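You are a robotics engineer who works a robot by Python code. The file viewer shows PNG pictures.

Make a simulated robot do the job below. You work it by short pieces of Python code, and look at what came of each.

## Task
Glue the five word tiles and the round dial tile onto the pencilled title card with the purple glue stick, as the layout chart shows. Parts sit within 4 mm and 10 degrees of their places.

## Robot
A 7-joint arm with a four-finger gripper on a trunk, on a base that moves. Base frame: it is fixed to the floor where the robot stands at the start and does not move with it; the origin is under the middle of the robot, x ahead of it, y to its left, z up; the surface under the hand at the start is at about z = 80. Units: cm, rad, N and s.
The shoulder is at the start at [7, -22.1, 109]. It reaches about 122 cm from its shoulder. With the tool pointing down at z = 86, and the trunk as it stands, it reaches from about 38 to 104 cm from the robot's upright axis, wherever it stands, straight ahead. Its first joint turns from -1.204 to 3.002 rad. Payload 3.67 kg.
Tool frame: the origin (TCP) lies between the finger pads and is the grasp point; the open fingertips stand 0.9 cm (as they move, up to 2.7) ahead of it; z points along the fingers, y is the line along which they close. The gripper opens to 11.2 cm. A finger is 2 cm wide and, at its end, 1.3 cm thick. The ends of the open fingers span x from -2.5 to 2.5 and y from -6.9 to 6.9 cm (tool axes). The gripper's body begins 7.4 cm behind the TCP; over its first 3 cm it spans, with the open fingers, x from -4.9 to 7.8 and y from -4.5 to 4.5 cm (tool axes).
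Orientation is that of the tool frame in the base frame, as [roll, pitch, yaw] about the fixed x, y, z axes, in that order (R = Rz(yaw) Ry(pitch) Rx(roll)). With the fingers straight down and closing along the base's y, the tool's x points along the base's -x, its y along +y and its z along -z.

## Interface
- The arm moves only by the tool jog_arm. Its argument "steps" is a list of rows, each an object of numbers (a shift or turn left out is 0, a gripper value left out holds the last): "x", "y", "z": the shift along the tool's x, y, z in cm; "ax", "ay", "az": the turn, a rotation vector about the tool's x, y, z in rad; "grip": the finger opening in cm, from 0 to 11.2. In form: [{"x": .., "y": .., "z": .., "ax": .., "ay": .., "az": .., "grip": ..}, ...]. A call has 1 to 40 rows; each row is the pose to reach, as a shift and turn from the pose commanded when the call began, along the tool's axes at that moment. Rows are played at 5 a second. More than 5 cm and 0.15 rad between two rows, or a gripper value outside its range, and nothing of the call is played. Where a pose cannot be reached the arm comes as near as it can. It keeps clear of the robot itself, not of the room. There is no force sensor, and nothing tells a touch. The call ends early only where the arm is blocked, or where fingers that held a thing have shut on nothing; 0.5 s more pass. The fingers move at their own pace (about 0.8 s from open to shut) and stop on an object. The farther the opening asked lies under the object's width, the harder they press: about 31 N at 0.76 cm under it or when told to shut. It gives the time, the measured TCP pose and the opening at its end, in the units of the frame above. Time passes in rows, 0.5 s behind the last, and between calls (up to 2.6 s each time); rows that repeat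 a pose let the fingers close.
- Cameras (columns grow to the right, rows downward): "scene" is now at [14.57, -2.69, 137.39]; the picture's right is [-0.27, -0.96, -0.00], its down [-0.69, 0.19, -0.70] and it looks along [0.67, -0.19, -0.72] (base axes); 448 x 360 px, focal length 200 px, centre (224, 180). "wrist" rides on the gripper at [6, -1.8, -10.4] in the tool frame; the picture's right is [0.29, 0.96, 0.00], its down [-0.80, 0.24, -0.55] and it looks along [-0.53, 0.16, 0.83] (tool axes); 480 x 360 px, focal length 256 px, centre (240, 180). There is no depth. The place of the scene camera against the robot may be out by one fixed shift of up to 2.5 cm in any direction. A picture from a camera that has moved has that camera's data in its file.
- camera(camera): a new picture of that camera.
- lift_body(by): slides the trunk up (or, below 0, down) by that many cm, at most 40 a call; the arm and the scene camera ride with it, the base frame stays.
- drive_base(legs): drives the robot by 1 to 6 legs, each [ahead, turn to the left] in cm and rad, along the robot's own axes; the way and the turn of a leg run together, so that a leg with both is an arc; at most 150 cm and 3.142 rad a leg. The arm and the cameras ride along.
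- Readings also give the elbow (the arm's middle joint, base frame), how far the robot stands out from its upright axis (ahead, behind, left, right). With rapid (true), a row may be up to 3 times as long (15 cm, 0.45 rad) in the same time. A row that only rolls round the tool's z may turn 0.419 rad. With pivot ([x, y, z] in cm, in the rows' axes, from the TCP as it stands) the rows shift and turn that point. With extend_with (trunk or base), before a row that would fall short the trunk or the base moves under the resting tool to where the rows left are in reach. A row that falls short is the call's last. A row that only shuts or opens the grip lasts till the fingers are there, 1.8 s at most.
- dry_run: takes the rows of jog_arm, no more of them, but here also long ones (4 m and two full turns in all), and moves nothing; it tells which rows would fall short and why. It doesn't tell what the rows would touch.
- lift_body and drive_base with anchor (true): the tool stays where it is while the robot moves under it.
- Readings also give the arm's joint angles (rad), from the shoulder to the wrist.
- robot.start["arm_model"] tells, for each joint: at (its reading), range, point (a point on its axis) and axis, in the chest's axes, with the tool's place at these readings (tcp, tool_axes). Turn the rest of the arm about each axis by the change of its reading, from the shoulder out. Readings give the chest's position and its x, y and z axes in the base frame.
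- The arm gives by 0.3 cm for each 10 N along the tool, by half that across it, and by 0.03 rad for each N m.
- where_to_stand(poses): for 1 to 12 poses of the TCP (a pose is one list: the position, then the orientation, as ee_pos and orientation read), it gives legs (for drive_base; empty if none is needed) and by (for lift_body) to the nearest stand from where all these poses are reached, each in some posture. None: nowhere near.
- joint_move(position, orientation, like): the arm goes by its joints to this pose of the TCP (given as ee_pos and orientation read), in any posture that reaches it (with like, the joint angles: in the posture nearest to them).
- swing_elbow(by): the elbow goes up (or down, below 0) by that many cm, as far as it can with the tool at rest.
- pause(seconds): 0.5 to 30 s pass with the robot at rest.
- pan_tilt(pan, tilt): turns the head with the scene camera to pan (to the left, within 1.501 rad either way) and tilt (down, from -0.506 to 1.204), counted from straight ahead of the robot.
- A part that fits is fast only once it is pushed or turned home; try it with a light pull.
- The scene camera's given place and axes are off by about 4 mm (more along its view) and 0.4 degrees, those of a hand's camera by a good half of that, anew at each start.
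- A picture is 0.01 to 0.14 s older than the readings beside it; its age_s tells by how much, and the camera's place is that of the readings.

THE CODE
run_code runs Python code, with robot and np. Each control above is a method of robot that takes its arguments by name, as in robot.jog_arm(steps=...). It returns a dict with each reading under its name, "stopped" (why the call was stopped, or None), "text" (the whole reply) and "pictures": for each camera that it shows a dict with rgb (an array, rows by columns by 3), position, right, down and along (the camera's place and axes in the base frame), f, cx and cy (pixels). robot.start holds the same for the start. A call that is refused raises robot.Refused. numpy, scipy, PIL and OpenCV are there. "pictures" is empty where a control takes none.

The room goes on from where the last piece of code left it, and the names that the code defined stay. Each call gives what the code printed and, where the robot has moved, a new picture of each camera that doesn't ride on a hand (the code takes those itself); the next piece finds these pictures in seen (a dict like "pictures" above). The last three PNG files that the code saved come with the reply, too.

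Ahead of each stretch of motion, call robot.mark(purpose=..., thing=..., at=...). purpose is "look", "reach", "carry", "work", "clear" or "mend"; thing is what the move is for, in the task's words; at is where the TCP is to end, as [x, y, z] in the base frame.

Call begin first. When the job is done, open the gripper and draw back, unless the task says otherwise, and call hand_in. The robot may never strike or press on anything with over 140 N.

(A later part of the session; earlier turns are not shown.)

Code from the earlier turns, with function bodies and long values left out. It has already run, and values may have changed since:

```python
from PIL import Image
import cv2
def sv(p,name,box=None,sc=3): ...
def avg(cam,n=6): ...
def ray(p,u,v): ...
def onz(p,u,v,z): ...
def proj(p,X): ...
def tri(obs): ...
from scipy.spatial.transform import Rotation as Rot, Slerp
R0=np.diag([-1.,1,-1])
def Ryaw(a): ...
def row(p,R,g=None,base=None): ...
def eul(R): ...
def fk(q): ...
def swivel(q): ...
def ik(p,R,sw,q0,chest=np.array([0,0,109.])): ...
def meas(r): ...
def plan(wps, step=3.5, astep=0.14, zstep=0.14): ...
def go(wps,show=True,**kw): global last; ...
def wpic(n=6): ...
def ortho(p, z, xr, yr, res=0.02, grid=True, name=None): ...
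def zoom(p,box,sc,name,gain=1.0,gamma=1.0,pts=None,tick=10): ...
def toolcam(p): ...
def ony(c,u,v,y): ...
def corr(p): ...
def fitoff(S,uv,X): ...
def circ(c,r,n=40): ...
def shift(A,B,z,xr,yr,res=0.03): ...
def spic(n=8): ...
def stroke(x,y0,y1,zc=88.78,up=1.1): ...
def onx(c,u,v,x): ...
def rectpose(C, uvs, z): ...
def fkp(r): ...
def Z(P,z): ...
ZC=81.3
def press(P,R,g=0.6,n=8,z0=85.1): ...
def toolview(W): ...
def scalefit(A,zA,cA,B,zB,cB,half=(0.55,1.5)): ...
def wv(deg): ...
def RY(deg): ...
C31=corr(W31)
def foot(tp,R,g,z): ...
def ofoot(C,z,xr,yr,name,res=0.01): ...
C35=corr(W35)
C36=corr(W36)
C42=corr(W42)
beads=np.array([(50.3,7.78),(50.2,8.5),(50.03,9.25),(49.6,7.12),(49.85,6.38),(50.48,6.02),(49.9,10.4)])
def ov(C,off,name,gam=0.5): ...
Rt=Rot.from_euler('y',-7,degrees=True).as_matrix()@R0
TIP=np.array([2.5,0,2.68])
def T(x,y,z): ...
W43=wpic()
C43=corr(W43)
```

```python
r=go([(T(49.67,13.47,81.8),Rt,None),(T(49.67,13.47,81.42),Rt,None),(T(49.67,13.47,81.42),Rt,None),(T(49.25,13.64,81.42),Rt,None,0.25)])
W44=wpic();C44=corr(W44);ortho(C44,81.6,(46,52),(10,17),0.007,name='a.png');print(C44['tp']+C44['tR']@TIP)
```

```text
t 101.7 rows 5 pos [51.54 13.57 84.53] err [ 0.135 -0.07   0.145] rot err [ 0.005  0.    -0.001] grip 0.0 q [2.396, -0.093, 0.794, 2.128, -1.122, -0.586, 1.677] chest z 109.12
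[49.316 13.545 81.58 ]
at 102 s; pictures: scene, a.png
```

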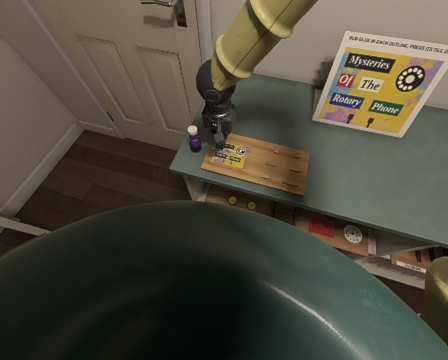

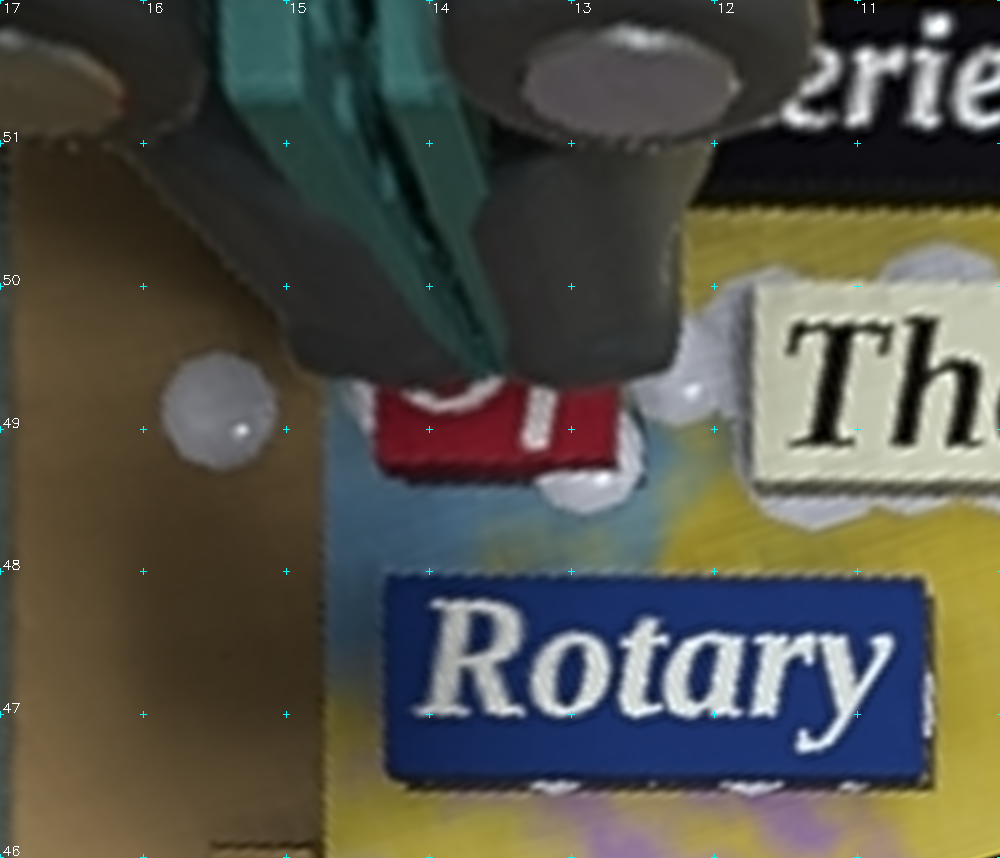

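```python
r=go([(T(49.17,13.76,81.42),Rt,None)])
W45=wpic();C45=corr(W45);ortho(C45,81.6,(46,52),(10,17),0.007,name='a.png');print(C45['tp']+C45['tR']@TIP)
```

```text
t 102.2 rows 1 pos [51.47 13.72 84.57] err [ 0.145 -0.04   0.185] rot err [0.003 0.    0.001] grip 0.0 q [2.395, -0.091, 0.799, 2.128, -1.124, -0.593, 1.679] chest z 108.94
[49.252 13.731 81.589]
at 102 s; pictures: scene, a.png
```

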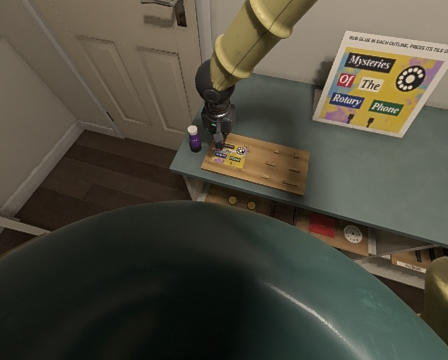

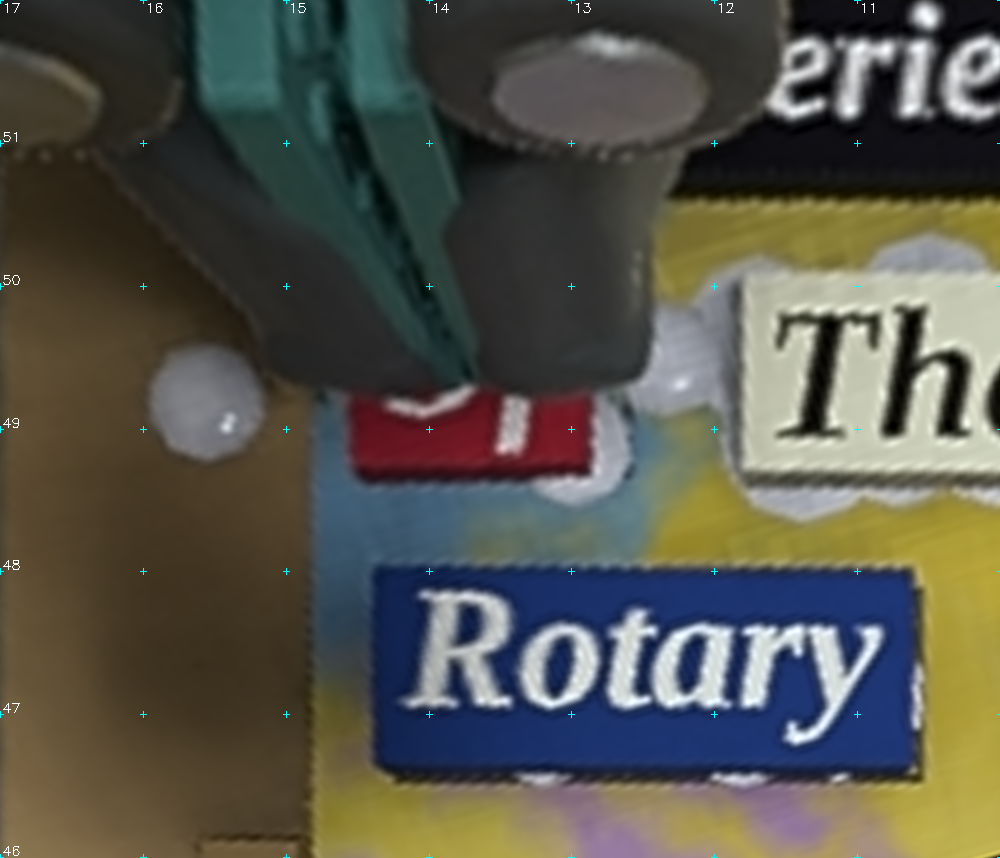

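```python
r=go([(T(49.25,14.5,81.42),Rt,None,0.3),(T(49.25,14.5,81.42),Rt,None),(T(49.25,14.45,82.3),Rt,None),(T(48.65,14.42,82.3),Rt,2.1),(T(48.65,14.42,82.1),Rt,2.1)])
W46=wpic();C46=corr(W46);ofoot(C46,81.6,(46,54),(9.5,17.5),'a.png',0.008);print(C46['tp']+C46['tR']@TIP)
```

```text
t 104.0 rows 7 pos [50.81 14.47 85.05] err [ 0.005  0.05  -0.015] rot err [0.005 0.003 0.002] grip 2.07 q [2.403, -0.098, 0.819, 2.129, -1.108, -0.602, 1.684] chest z 108.93
[48.534 14.444 82.057]
at 104 s; pictures: scene, a.png
```

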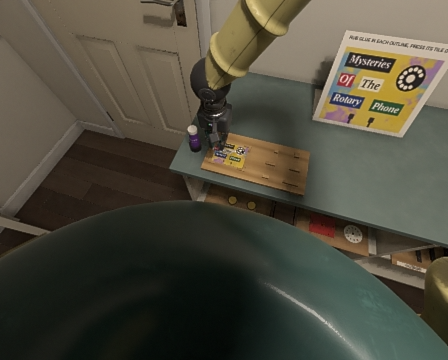

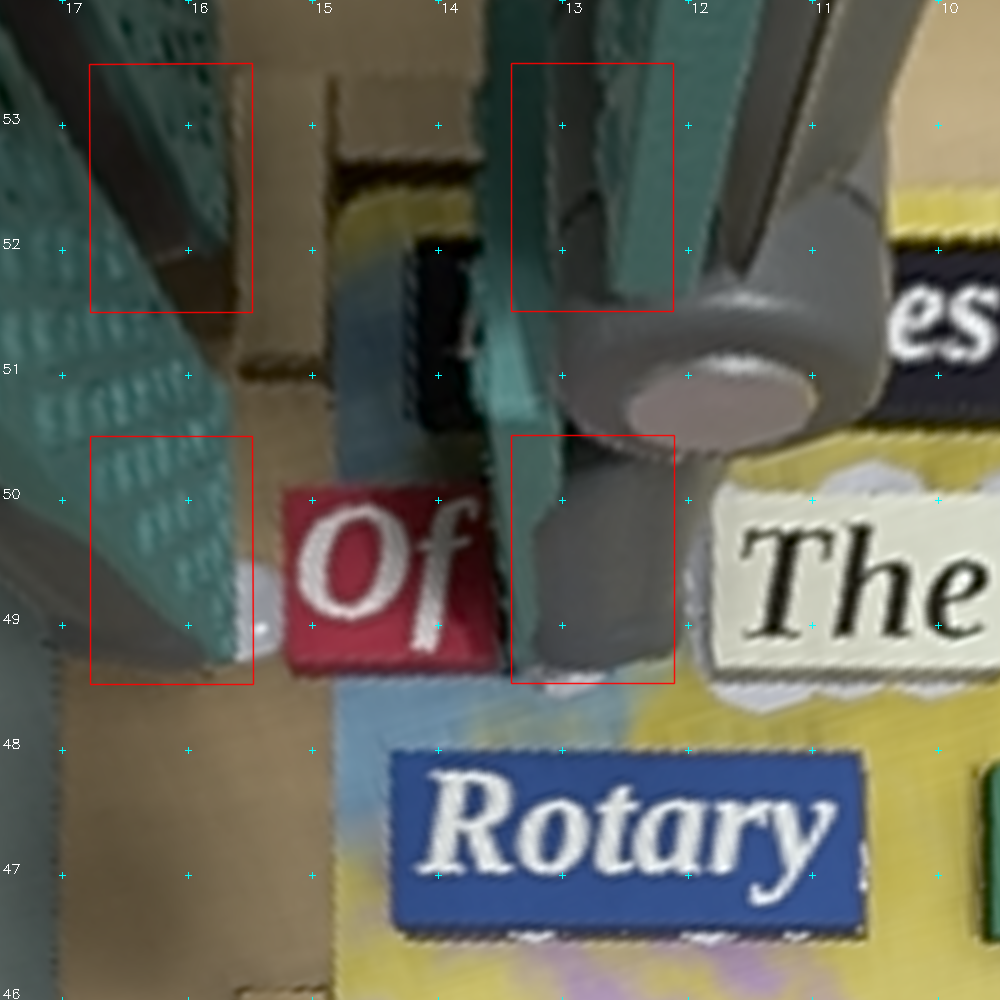

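```python
r=go([(T(48.73,14.35,81.6),Rt,2.1),(T(48.73,14.35,81.17),Rt,2.1),(T(48.73,14.35,81.17),Rt,2.1),(T(48.73,14.35,81.17),Rt,1.0)])
W47=wpic();C47=corr(W47);ofoot(C47,81.6,(46,54),(9.5,17.5),'a.png',0.01);print(C47['tp']+C47['tR']@TIP)
if 1.5<r['grip_width']<1.85:
    robot.mark(purpose='mend',thing='word tile Of',at=list(T(49.9,1.1,81.2)))
    r=go([(T(48.73,14.35,81.9),Rt,1.0),(T(48.8,13.8,82.7),Rt,1.0),(T(49.9,1.1,82.5),Rt,1.0,2.6),(T(49.9,1.1,81.7),Rt,1.0),(T(49.9,1.1,81.2),Rt,1.0)])
    W48=wpic();C48=corr(W48);zoom(C48,(0,0,480,270),3,'b.png',gamma=0.7,tick=40);print(C48['tp']+C48['tR']@TIP)
```

```text
t 105.4 rows 4 pos [50.85 14.24 84.28] err [-0.035 -0.11   0.145] rot err [-0.003 -0.002  0.002] grip 1.73 q [2.4, -0.113, 0.805, 2.126, -1.115, -0.59, 1.691] chest z 108.94
[48.741 14.233 81.331]
t 107.6 rows 9 pos [51.95  1.18 84.11] err [-0.105  0.08  -0.055] rot err [ 0.001 -0.001  0.002] grip 1.73 q [2.447, 0.065, 0.628, 2.283, -1.26, -0.51, 1.641] chest z 108.94
[49.741  1.099 81.207]
at 108 s; pictures: scene, a.png, b.png
```

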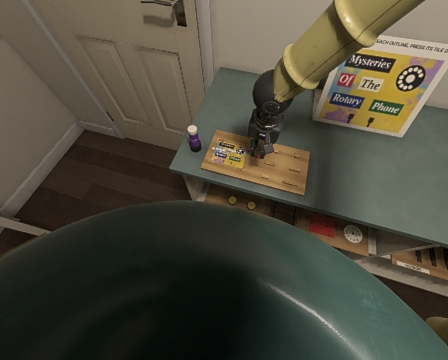

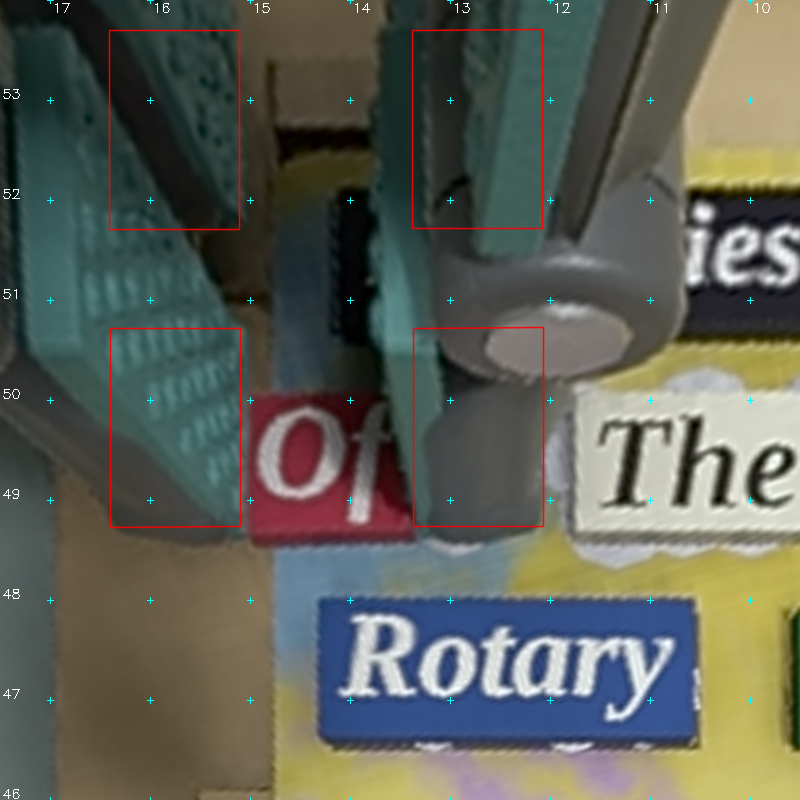

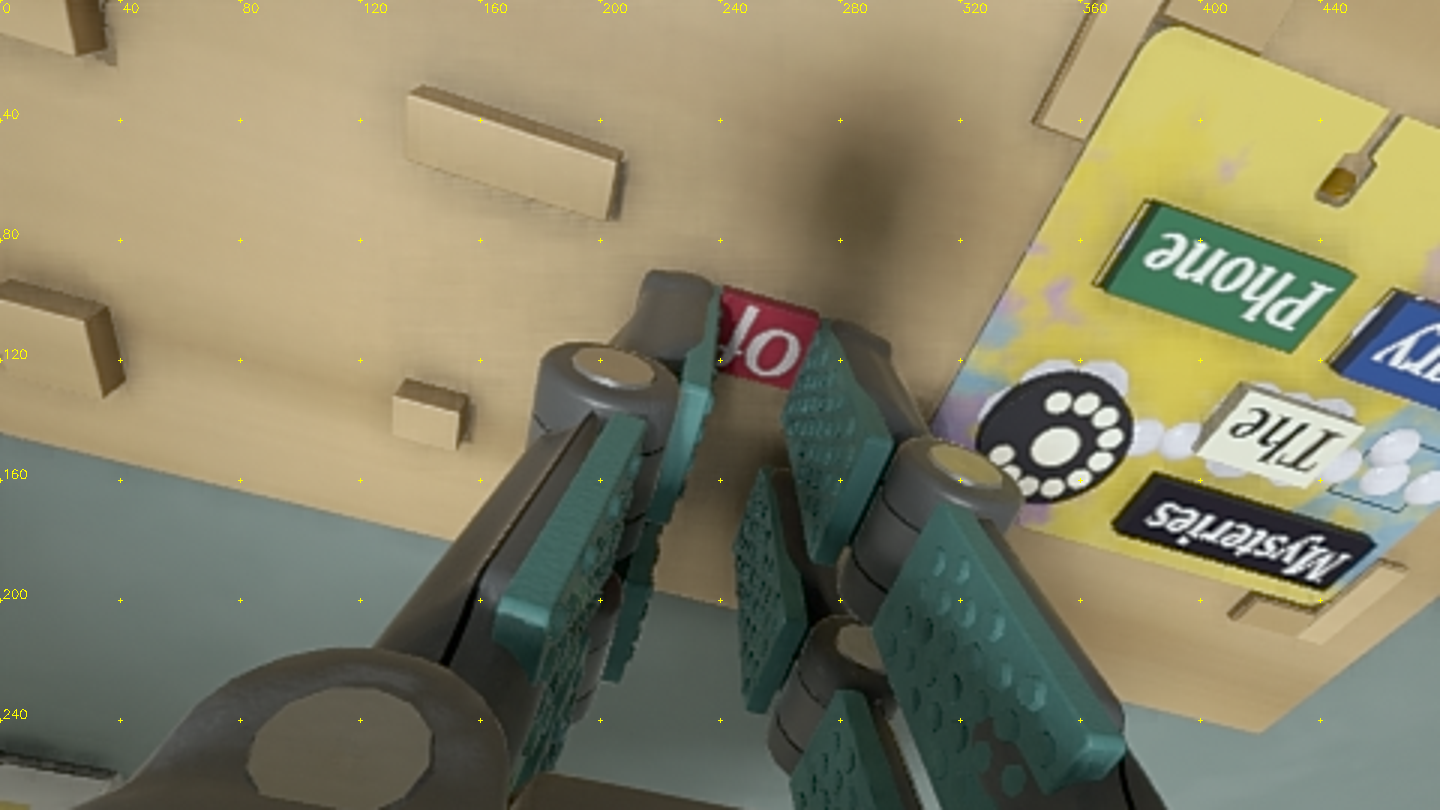

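```python
robot.mark(purpose='clear',thing='word tile Of',at=list(T(50.0,1.8,82.6)))
r=go([(T(49.9,1.1,81.2),Rt,2.3),(T(49.9,1.1,82.3),Rt,2.3)],show=False)
Wb=wpic();Cb=corr(Wb)
def tug(x,y): return [(T(x,y,82.4),Rt,0.8,2.6),(T(x,y,81.8),Rt,0.8),(T(x,y,81.44),Rt,0.8),(T(x,y,81.44),Rt,0.8),(T(x,y+0.4,81.44),Rt,0.8,0.21),(T(x,y+0.4,81.44),Rt,0.8),(T(x,y+0.35,82.4),Rt,0.8)]
robot.mark(purpose='work',thing='round dial tile and word tile Mysteries',at=list(T(51.5,11.9,81.6)))
r=go(tug(50.7,6.75)+tug(51.5,11.55))
W49=wpic();C49=corr(W49)
robot.mark(purpose='mend',thing='purple glue stick',at=[48.7,21.65,87.3])
r=go([((52.5,13,89),R0,5.0),((50.5,16,93.2),R0,5.0),((48.7,21.65,93.3),R0,5.0),((48.7,21.65,92.3),R0,5.0)])
W50=wpic();C50=corr(W50)
ortho(C49,81.6,(46,54),(3,17),0.0125,name='a.png');ortho(C50,81.6,(43,55),(3,17),0.0125,name='b.png')
zoom(C50,(170,55,310,195),6,'c.png',gamma=0.7,pts=[proj(C50,circ((48.7,21.65,89.18),1.37))]);print(C50['tp'])
```

```text
t 113.2 rows 19 pos [53.67 11.89 85.31] err [ 0.015 -0.01  -0.055] rot err [-0.001 -0.001  0.002] grip 0.84 q [2.386, -0.042, 0.78, 2.115, -1.117, -0.621, 1.618] chest z 109.0
t 115.1 rows 7 pos [48.65 21.47 92.37] err [-0.05 -0.18  0.07] rot err [-0.005 -0.     0.002] grip 4.98 q [2.37, -0.068, 1.009, 1.988, -0.859, -0.845, 1.529] chest z 108.97
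[48.629 21.468 92.327]
at 115 s; pictures: scene, a.png, b.png, c.png
```

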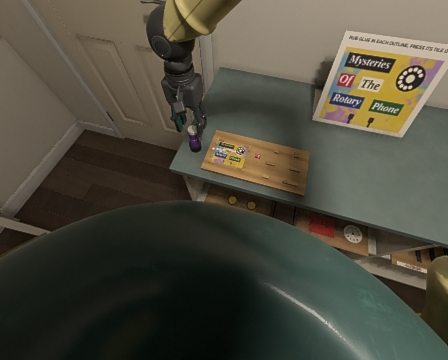

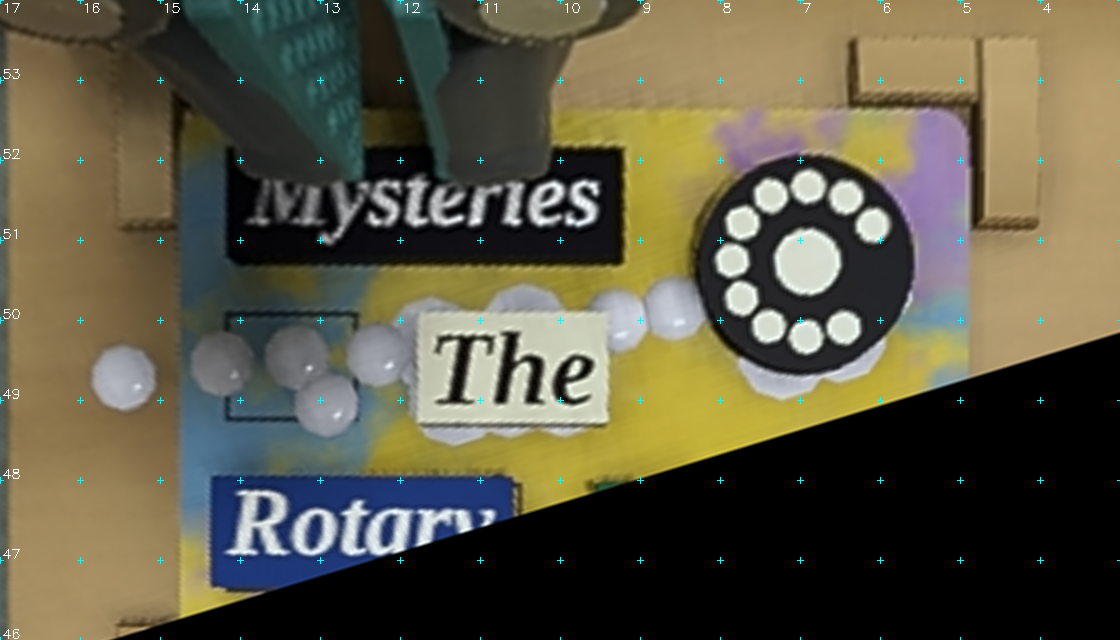

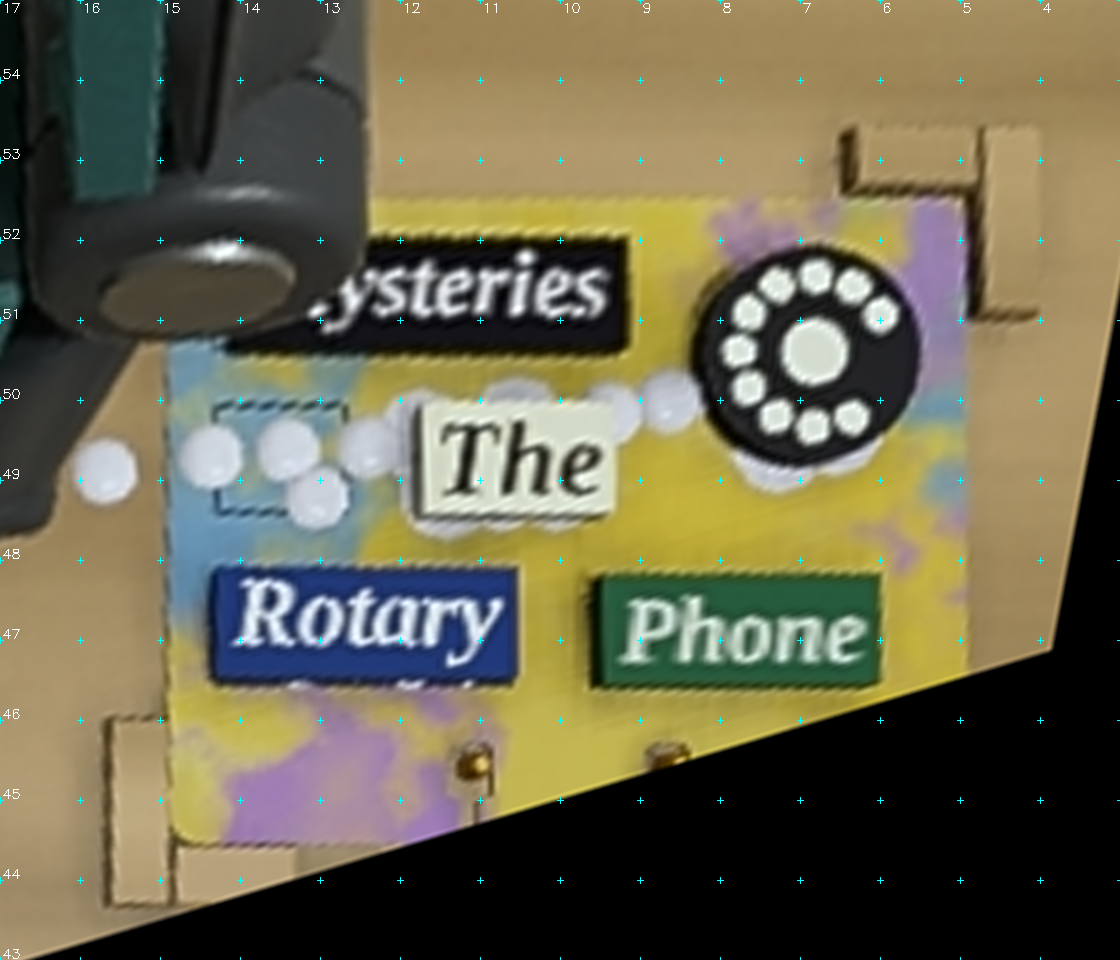

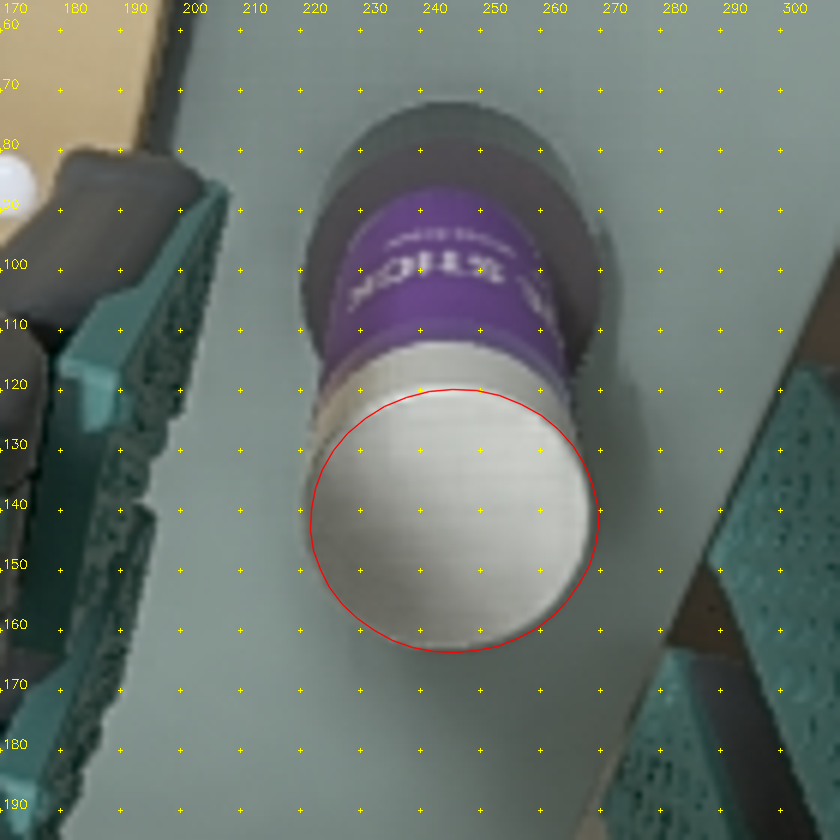

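```python
G=np.array([48.72,21.7,87.3])
r=go([(G,R0,5.0,2.5),(G,R0,5.0),(G,R0,0.0)])
r=go([(Z(G,90.2),R0,0.0,1.0),((49.0,18,90.2),R0,0.0,1.9),((49.5,13.8,89.2),R0,0.0,1.9),((49.5,13.8,88.8),R0,0.0)])
W51=wpic();C51=corr(W51);zoom(C51,(150,20,350,230),5,'a.png',gamma=0.7,tick=20);print(C51['tp'])
ortho(C51,81.3,(45,53),(9.5,17.5),0.008,name='b.png');
S=spic();zoom(S,(200,120,255,170),20,'c.png',gamma=0.7)
```

```text
t 116.8 rows 5 pos [48.7  21.69 87.23] err [-0.02 -0.01 -0.07] rot err [-0.007 -0.     0.002] grip 2.57 q [2.332, -0.124, 0.951, 1.993, -0.906, -0.761, 1.562] chest z 108.95
t 119.0 rows 9 pos [49.57 13.82 88.81] err [0.07 0.02 0.01] rot err [-0.007 -0.     0.002] grip 2.57 q [2.372, 0.017, 0.899, 2.112, -0.949, -0.752, 1.522] chest z 108.85
[49.53  13.807 88.817]
at 119 s; pictures: scene, a.png, b.png, c.png
```

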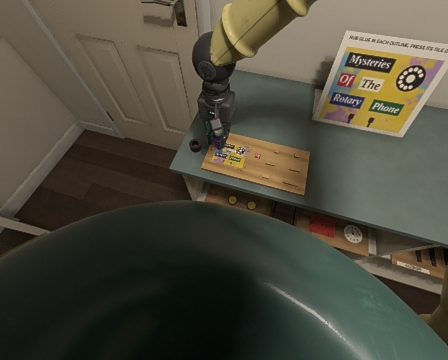

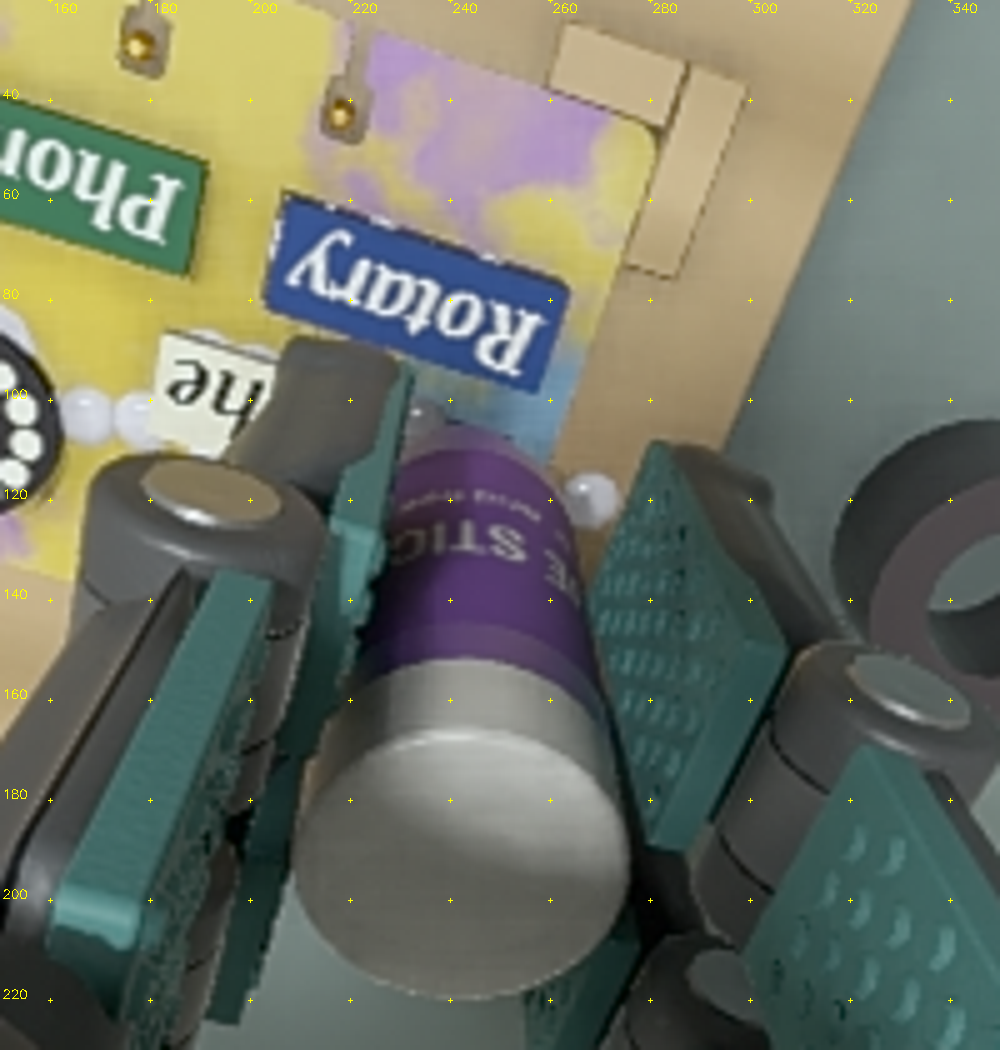

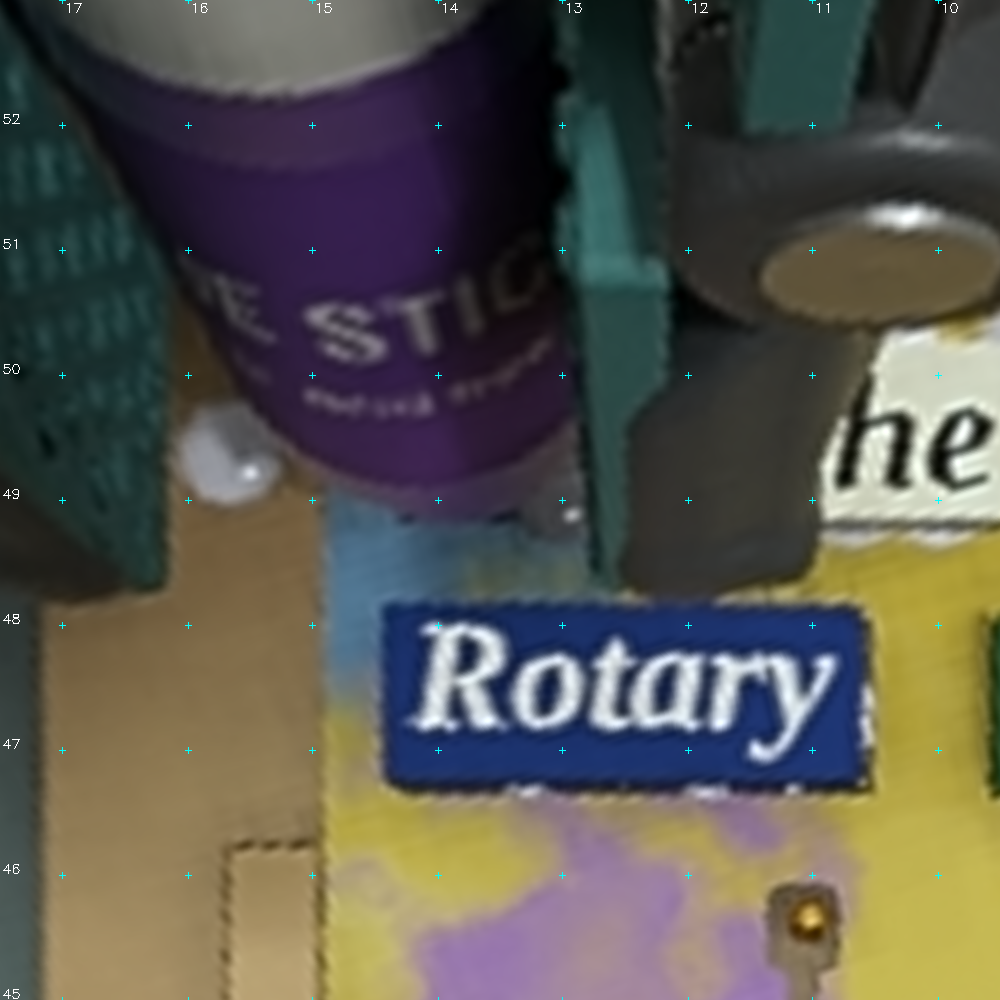

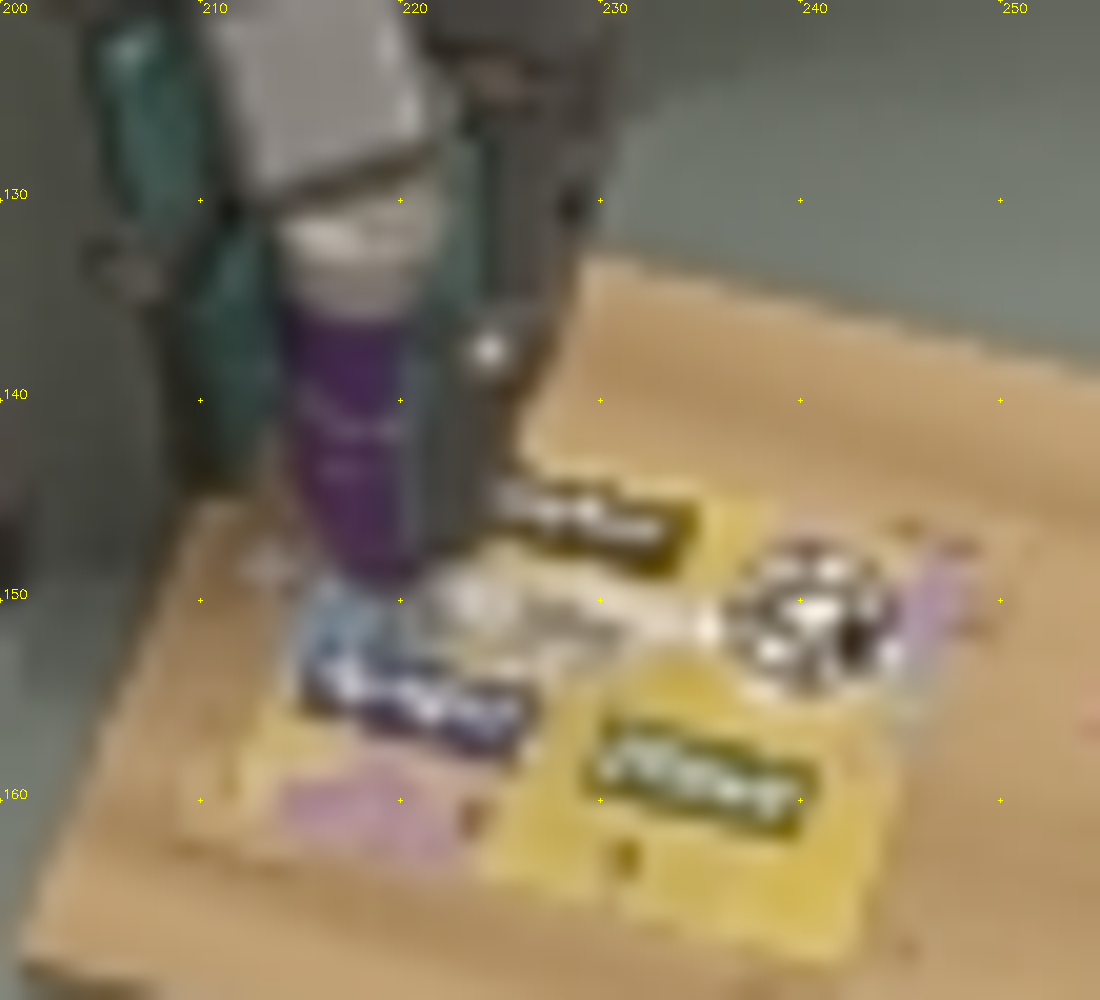

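```python
OC=np.array([49.52,13.46,0]);zc=87.99
def U(dx,dy,z): return (OC+[dx,dy,z],R0,0.0)
robot.mark(purpose='work',thing='purple glue stick in the Of outline',at=[49.0,13.8,88])
r=go([U(0,0.45,zc+0.35),U(0,0.45,zc),U(0,0.05,zc),U(0,-0.4,zc),U(0,-0.4,zc),U(-0.27,0,zc),U(-0.55,0.37,zc)])
W52=wpic();C52=corr(W52);print(C52['tp']);ortho(C52,81.3,(45,53),(9.5,17.5),0.01,name='a.png')
robot.mark(purpose='carry',thing='purple glue stick',at=[48.75,21.7,87.3])
r=go([U(-0.5,0.37,zc+0.4),U(-0.5,0.37,zc+1.1),((50.3,16.0,90.2),R0,0.0,1.6)])
W53=wpic();C53=corr(W53);ortho(C53,81.3,(45,53),(9.5,17.5),0.008,name='b.png')
S=spic();zoom(S,(200,120,255,170),20,'c.png',gamma=0.7)
```

```text
t 120.8 rows 7 pos [48.97 13.61 88.24] err [-0.   -0.22  0.25] rot err [-0.004 -0.006 -0.003] grip 2.57 q [2.381, 0.002, 0.888, 2.124, -0.955, -0.726, 1.538] chest z 108.85
[48.908 13.588 88.234]
t 121.9 rows 4 pos [50.3  15.94 90.27] err [ 0.   -0.06  0.07] rot err [-0.001 -0.     0.003] grip 2.57 q [2.368, 0.002, 0.929, 2.061, -0.911, -0.789, 1.497] chest z 108.89
at 122 s; pictures: scene, a.png, b.png, c.png
```

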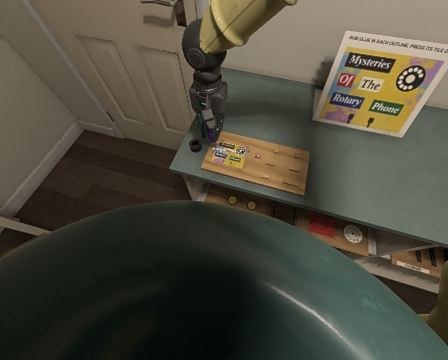

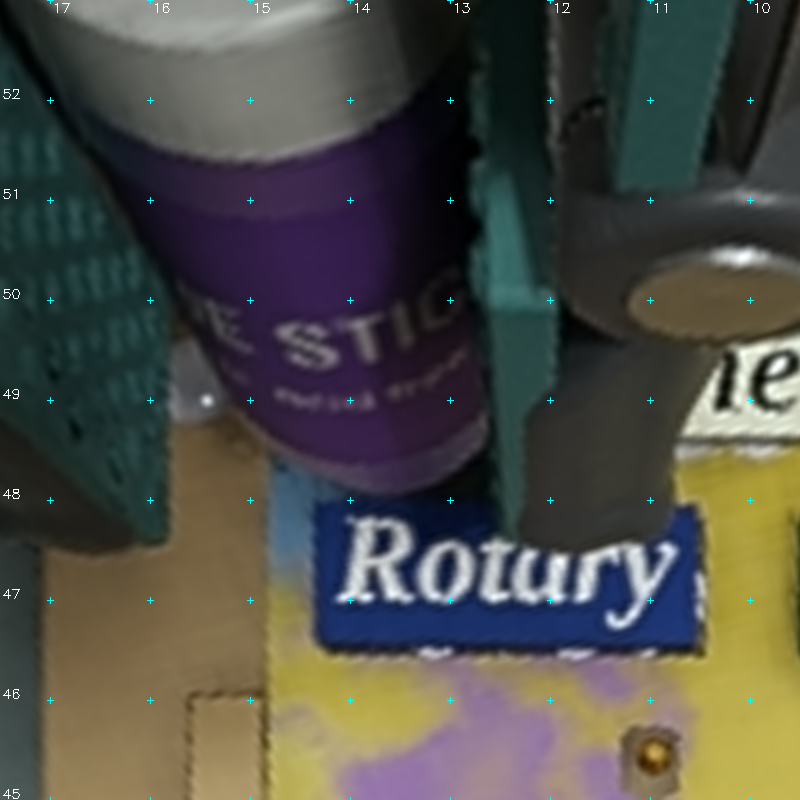

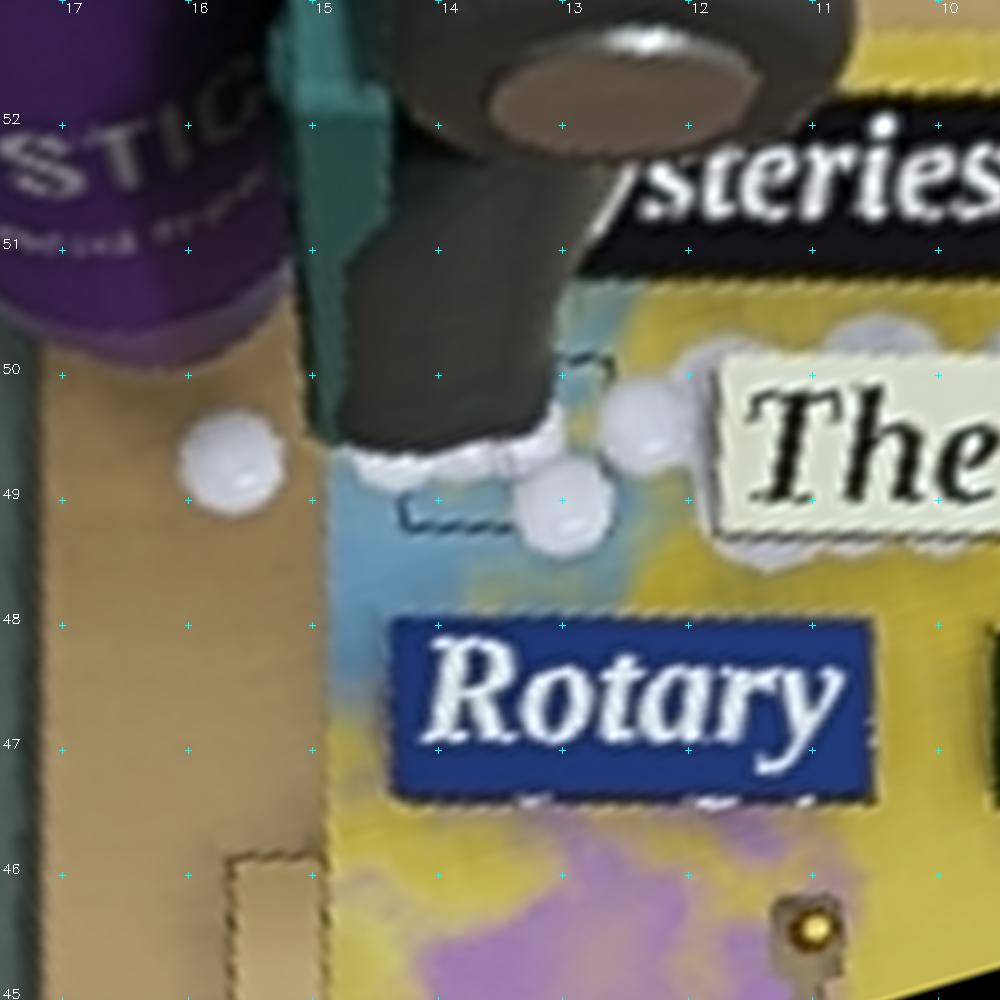

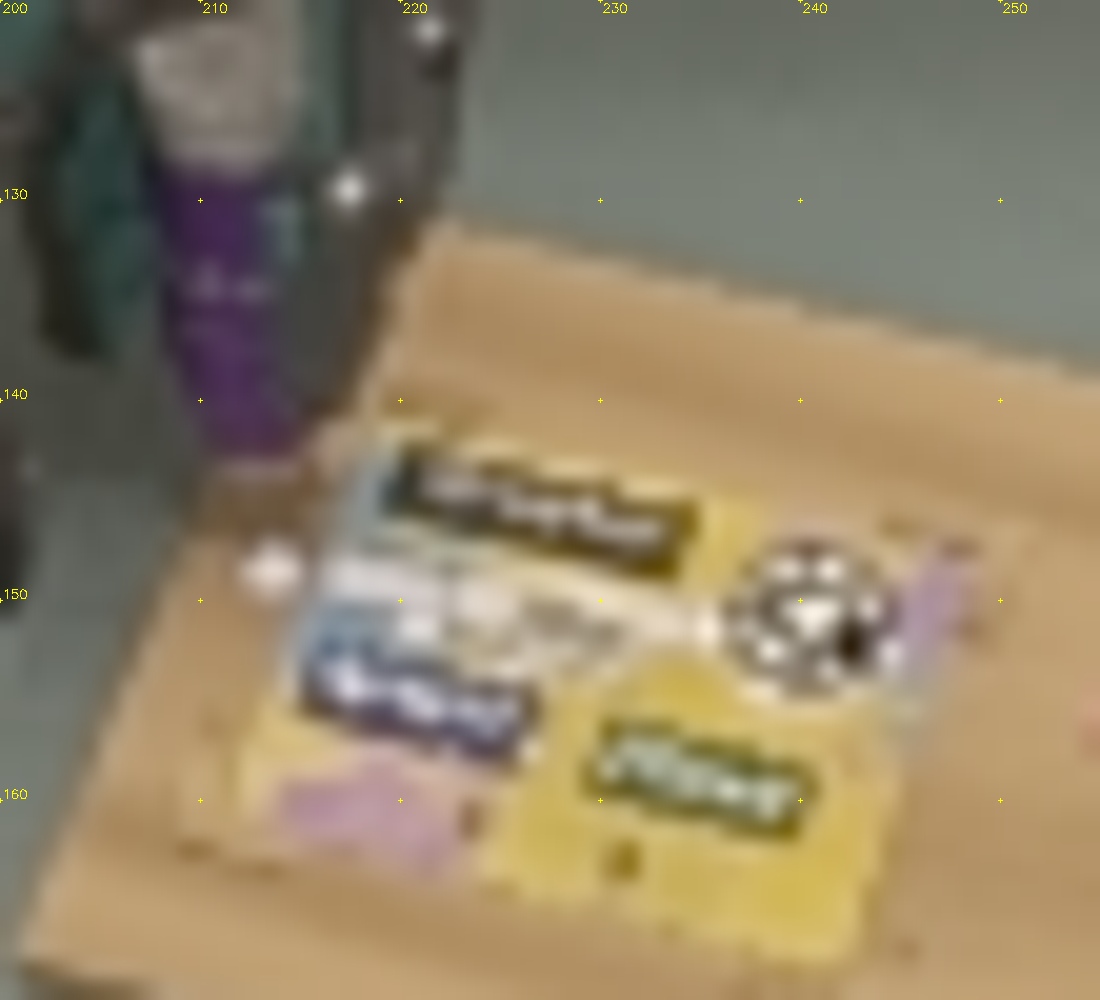

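```python
robot.mark(purpose='work',thing='purple glue stick in the Of outline',at=[48.9,13.1,88])
r=go([U(0.25,-0.46,zc+0.9)+(1.9,),U(0.25,-0.46,zc+0.4),U(0.25,-0.46,zc+0.03),U(0.25,-0.46,zc+0.03),U(-0.2,-0.42,zc+0.03),U(-0.68,-0.36,zc+0.03),U(-0.68,-0.36,zc+0.03),U(-0.55,-0.36,zc+0.45),U(-0.55,-0.36,zc+1.1)])
robot.mark(purpose='carry',thing='purple glue stick',at=[48.75,21.7,87.3])
r=go([((48.9,16,90.2),R0,0.0,1.9),((48.75,21.72,90.2),R0,0.0,1.9),((48.75,21.72,89.7),R0,0.0)])
W54=wpic();C54=corr(W54);ortho(C54,81.3,(45,53),(9.5,17.5),0.008,name='b.png');print(C54['tp'])
zoom(C54,(190,50,310,230),6,'a.png',gamma=0.6,pts=[proj(C54,circ((48.72,21.7,82.35),2.0)),proj(C54,circ((48.72,21.7,82.35),1.18))])
```

```text
t 124.4 rows 10 pos [48.91 13.05 88.96] err [-0.06 -0.05 -0.13] rot err [ 0.001 -0.002  0.003] grip 2.57 q [2.381, 0.031, 0.897, 2.135, -0.956, -0.742, 1.529] chest z 109.0
t 126.2 rows 7 pos [48.85 21.65 89.75] err [ 0.1  -0.07  0.05] rot err [0.001 0.    0.003] grip 2.57 q [2.347, -0.093, 0.981, 1.991, -0.888, -0.799, 1.548] chest z 109.0
[48.773 21.659 89.769]
at 126 s; pictures: scene, b.png, a.png
```

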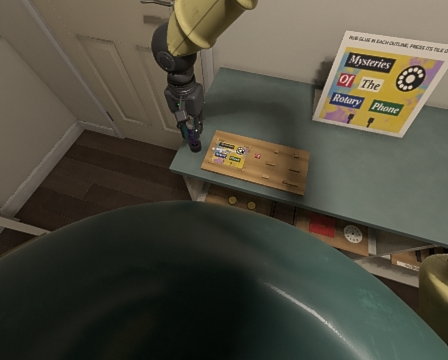

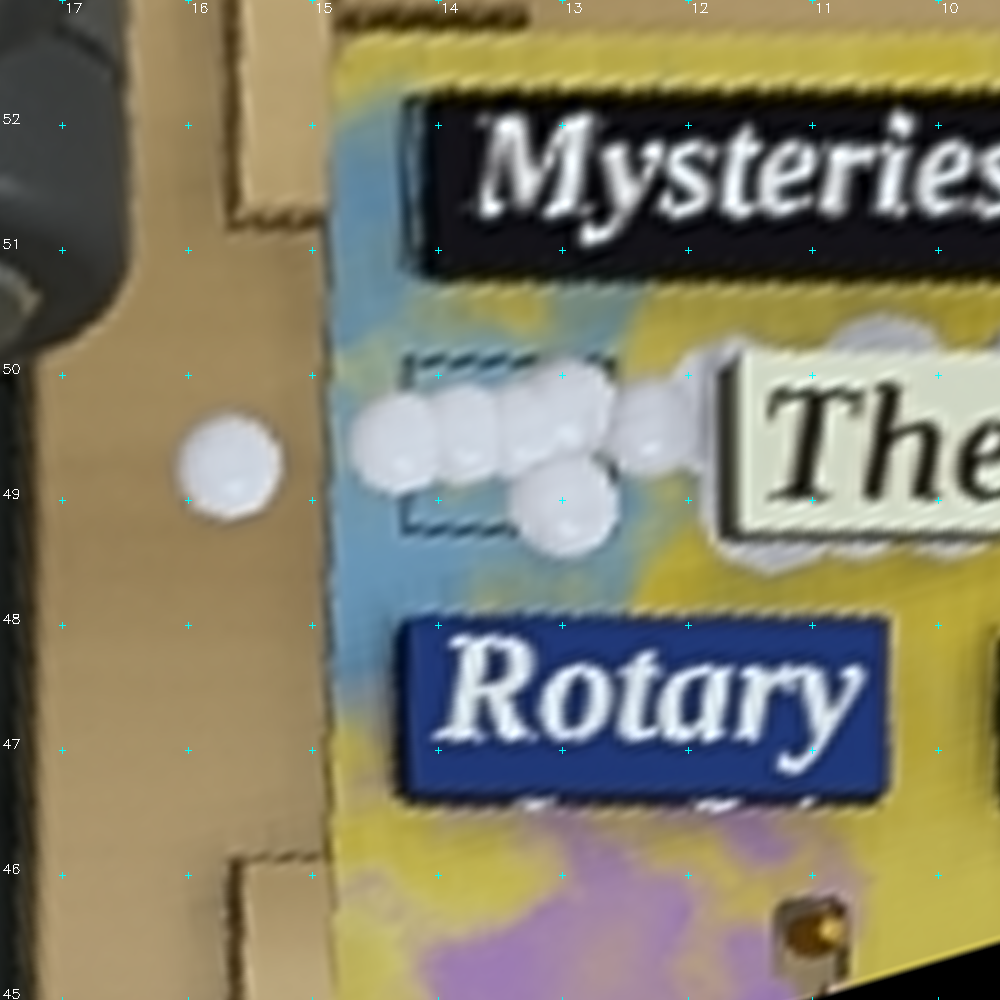

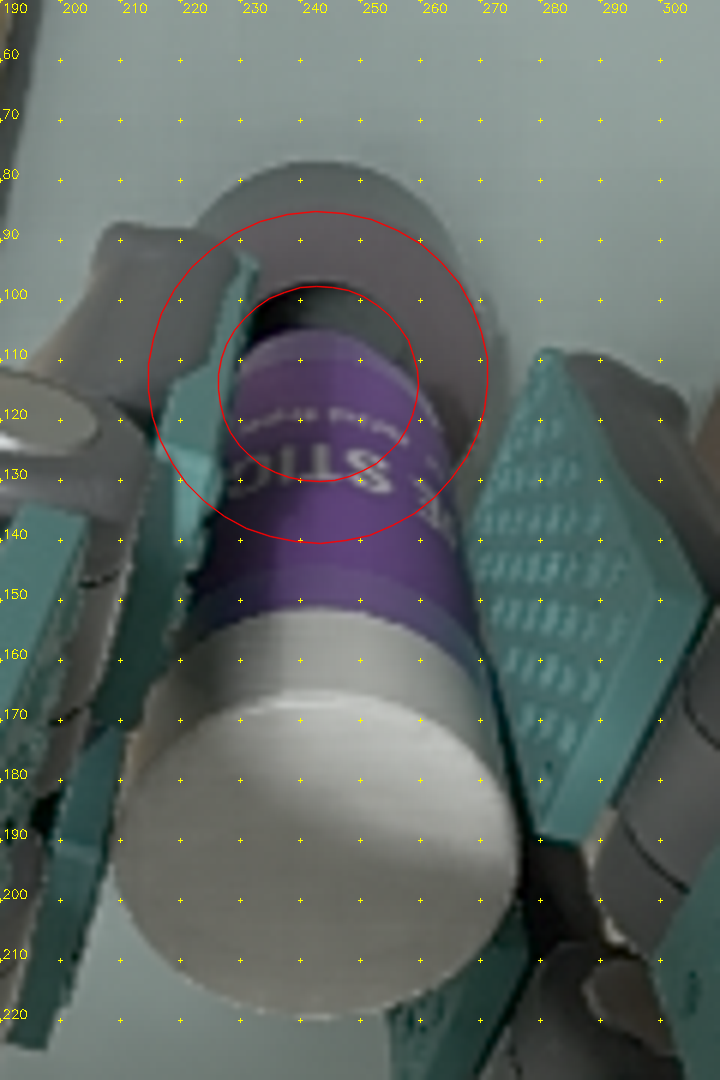

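```python
P=np.array([48.72,21.72,87.32])
r=go([(Z(P,89.2),R0,0.0),(P,R0,0.0,0.7)])
assert abs(r['ee_pos'][2]-87.32)<0.3
robot.mark(purpose='clear',thing='purple glue stick',at=[48.72,21.72,93.4])
r=go([(P,R0,4.6),(Z(P,93.4),R0,4.6,3.1)])
Q=np.array([51.85,1.1,85.0])
robot.mark(purpose='reach',thing='word tile Of',at=[Q[0],Q[1],83.95])
r=go([((49,18.5,93.7),R0,4.6),((51.6,2.6,87),R0,2.3,4.4),(Q,R0,2.3,1.4)])
W55=wpic();C55=corr(W55);ofoot(C55,81.5,(47,56),(-3.5,6.5),'a.png');print(C55['tp'])
```

```text
t 127.5 rows 4 pos [48.62 21.66 87.31] err [-0.1  -0.06 -0.01] rot err [-0.001 -0.002  0.003] grip 2.57 q [2.334, -0.124, 0.949, 1.993, -0.906, -0.754, 1.562] chest z 109.0
t 128.8 rows 3 pos [48.81 21.75 93.45] err [0.09 0.03 0.05] rot err [ 0.001 -0.002  0.003] grip 4.65 q [2.379, -0.056, 1.025, 1.988, -0.852, -0.859, 1.524] chest z 108.88
t 130.8 rows 7 pos [51.75  1.08 84.96] err [-0.1  -0.02 -0.04] rot err [-0.001 -0.002  0.003] grip 2.24 q [2.367, 0.185, 0.705, 2.236, -1.11, -0.665, 1.459] chest z 108.92
[51.761  1.008 84.968]
at 131 s; pictures: scene, a.png
```

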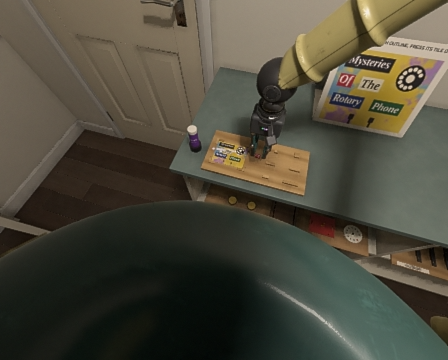

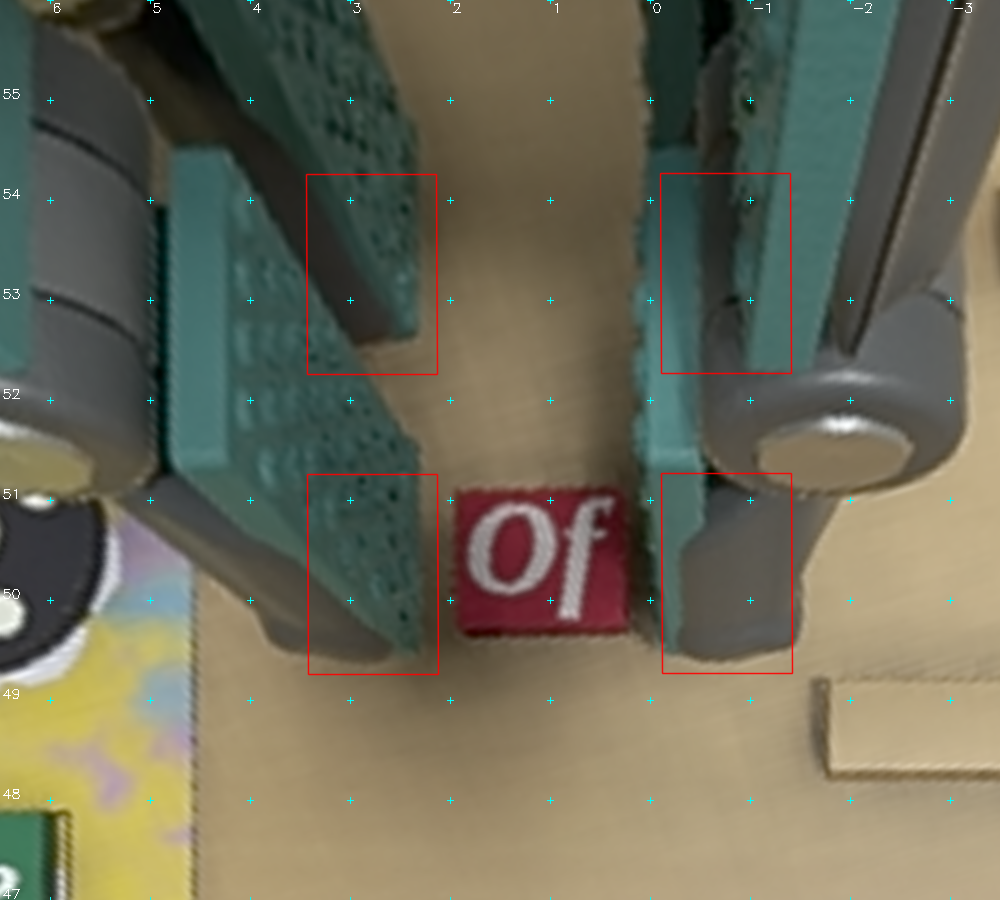

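```python
P=np.array([51.95,1.16,83.85])
r=go([(Z(P,84.3),R0,2.3),(P,R0,2.3),(P,R0,2.3),(P,R0,1.0)])
assert 1.5<r['grip_width']<1.85
Q=np.array([50.95,13.38,84.95])
robot.mark(purpose='carry',thing='word tile Of',at=[Q[0],Q[1],84.3])
r=go([(Z(P,84.6),R0,1.0),((51.9,1.7,85.5),R0,1.0),(Z(Q,85.6),R0,1.0,2.5),(Q,R0,1.0)])
W56=wpic();C56=corr(W56);ofoot(C56,ZC,(46,54),(9,17),'a.png');ofoot(C56,C56['tp'][2]-2.5,(46,54),(9,17),'b.png');print(C56['tp'])
```

```text
t 132.4 rows 4 pos [51.89  1.05 83.9 ] err [-0.06 -0.11  0.05] rot err [-0.001 -0.     0.003] grip 1.7 q [2.347, 0.175, 0.696, 2.231, -1.133, -0.653, 1.475] chest z 109.08
t 134.4 rows 8 pos [51.01 13.27 85.02] err [ 0.06 -0.11  0.07] rot err [-0.001 -0.     0.003] grip 1.7 q [2.311, -0.003, 0.85, 2.093, -1.016, -0.707, 1.543] chest z 108.86
[50.928 13.326 84.994]
at 134 s; pictures: scene, a.png, b.png
```

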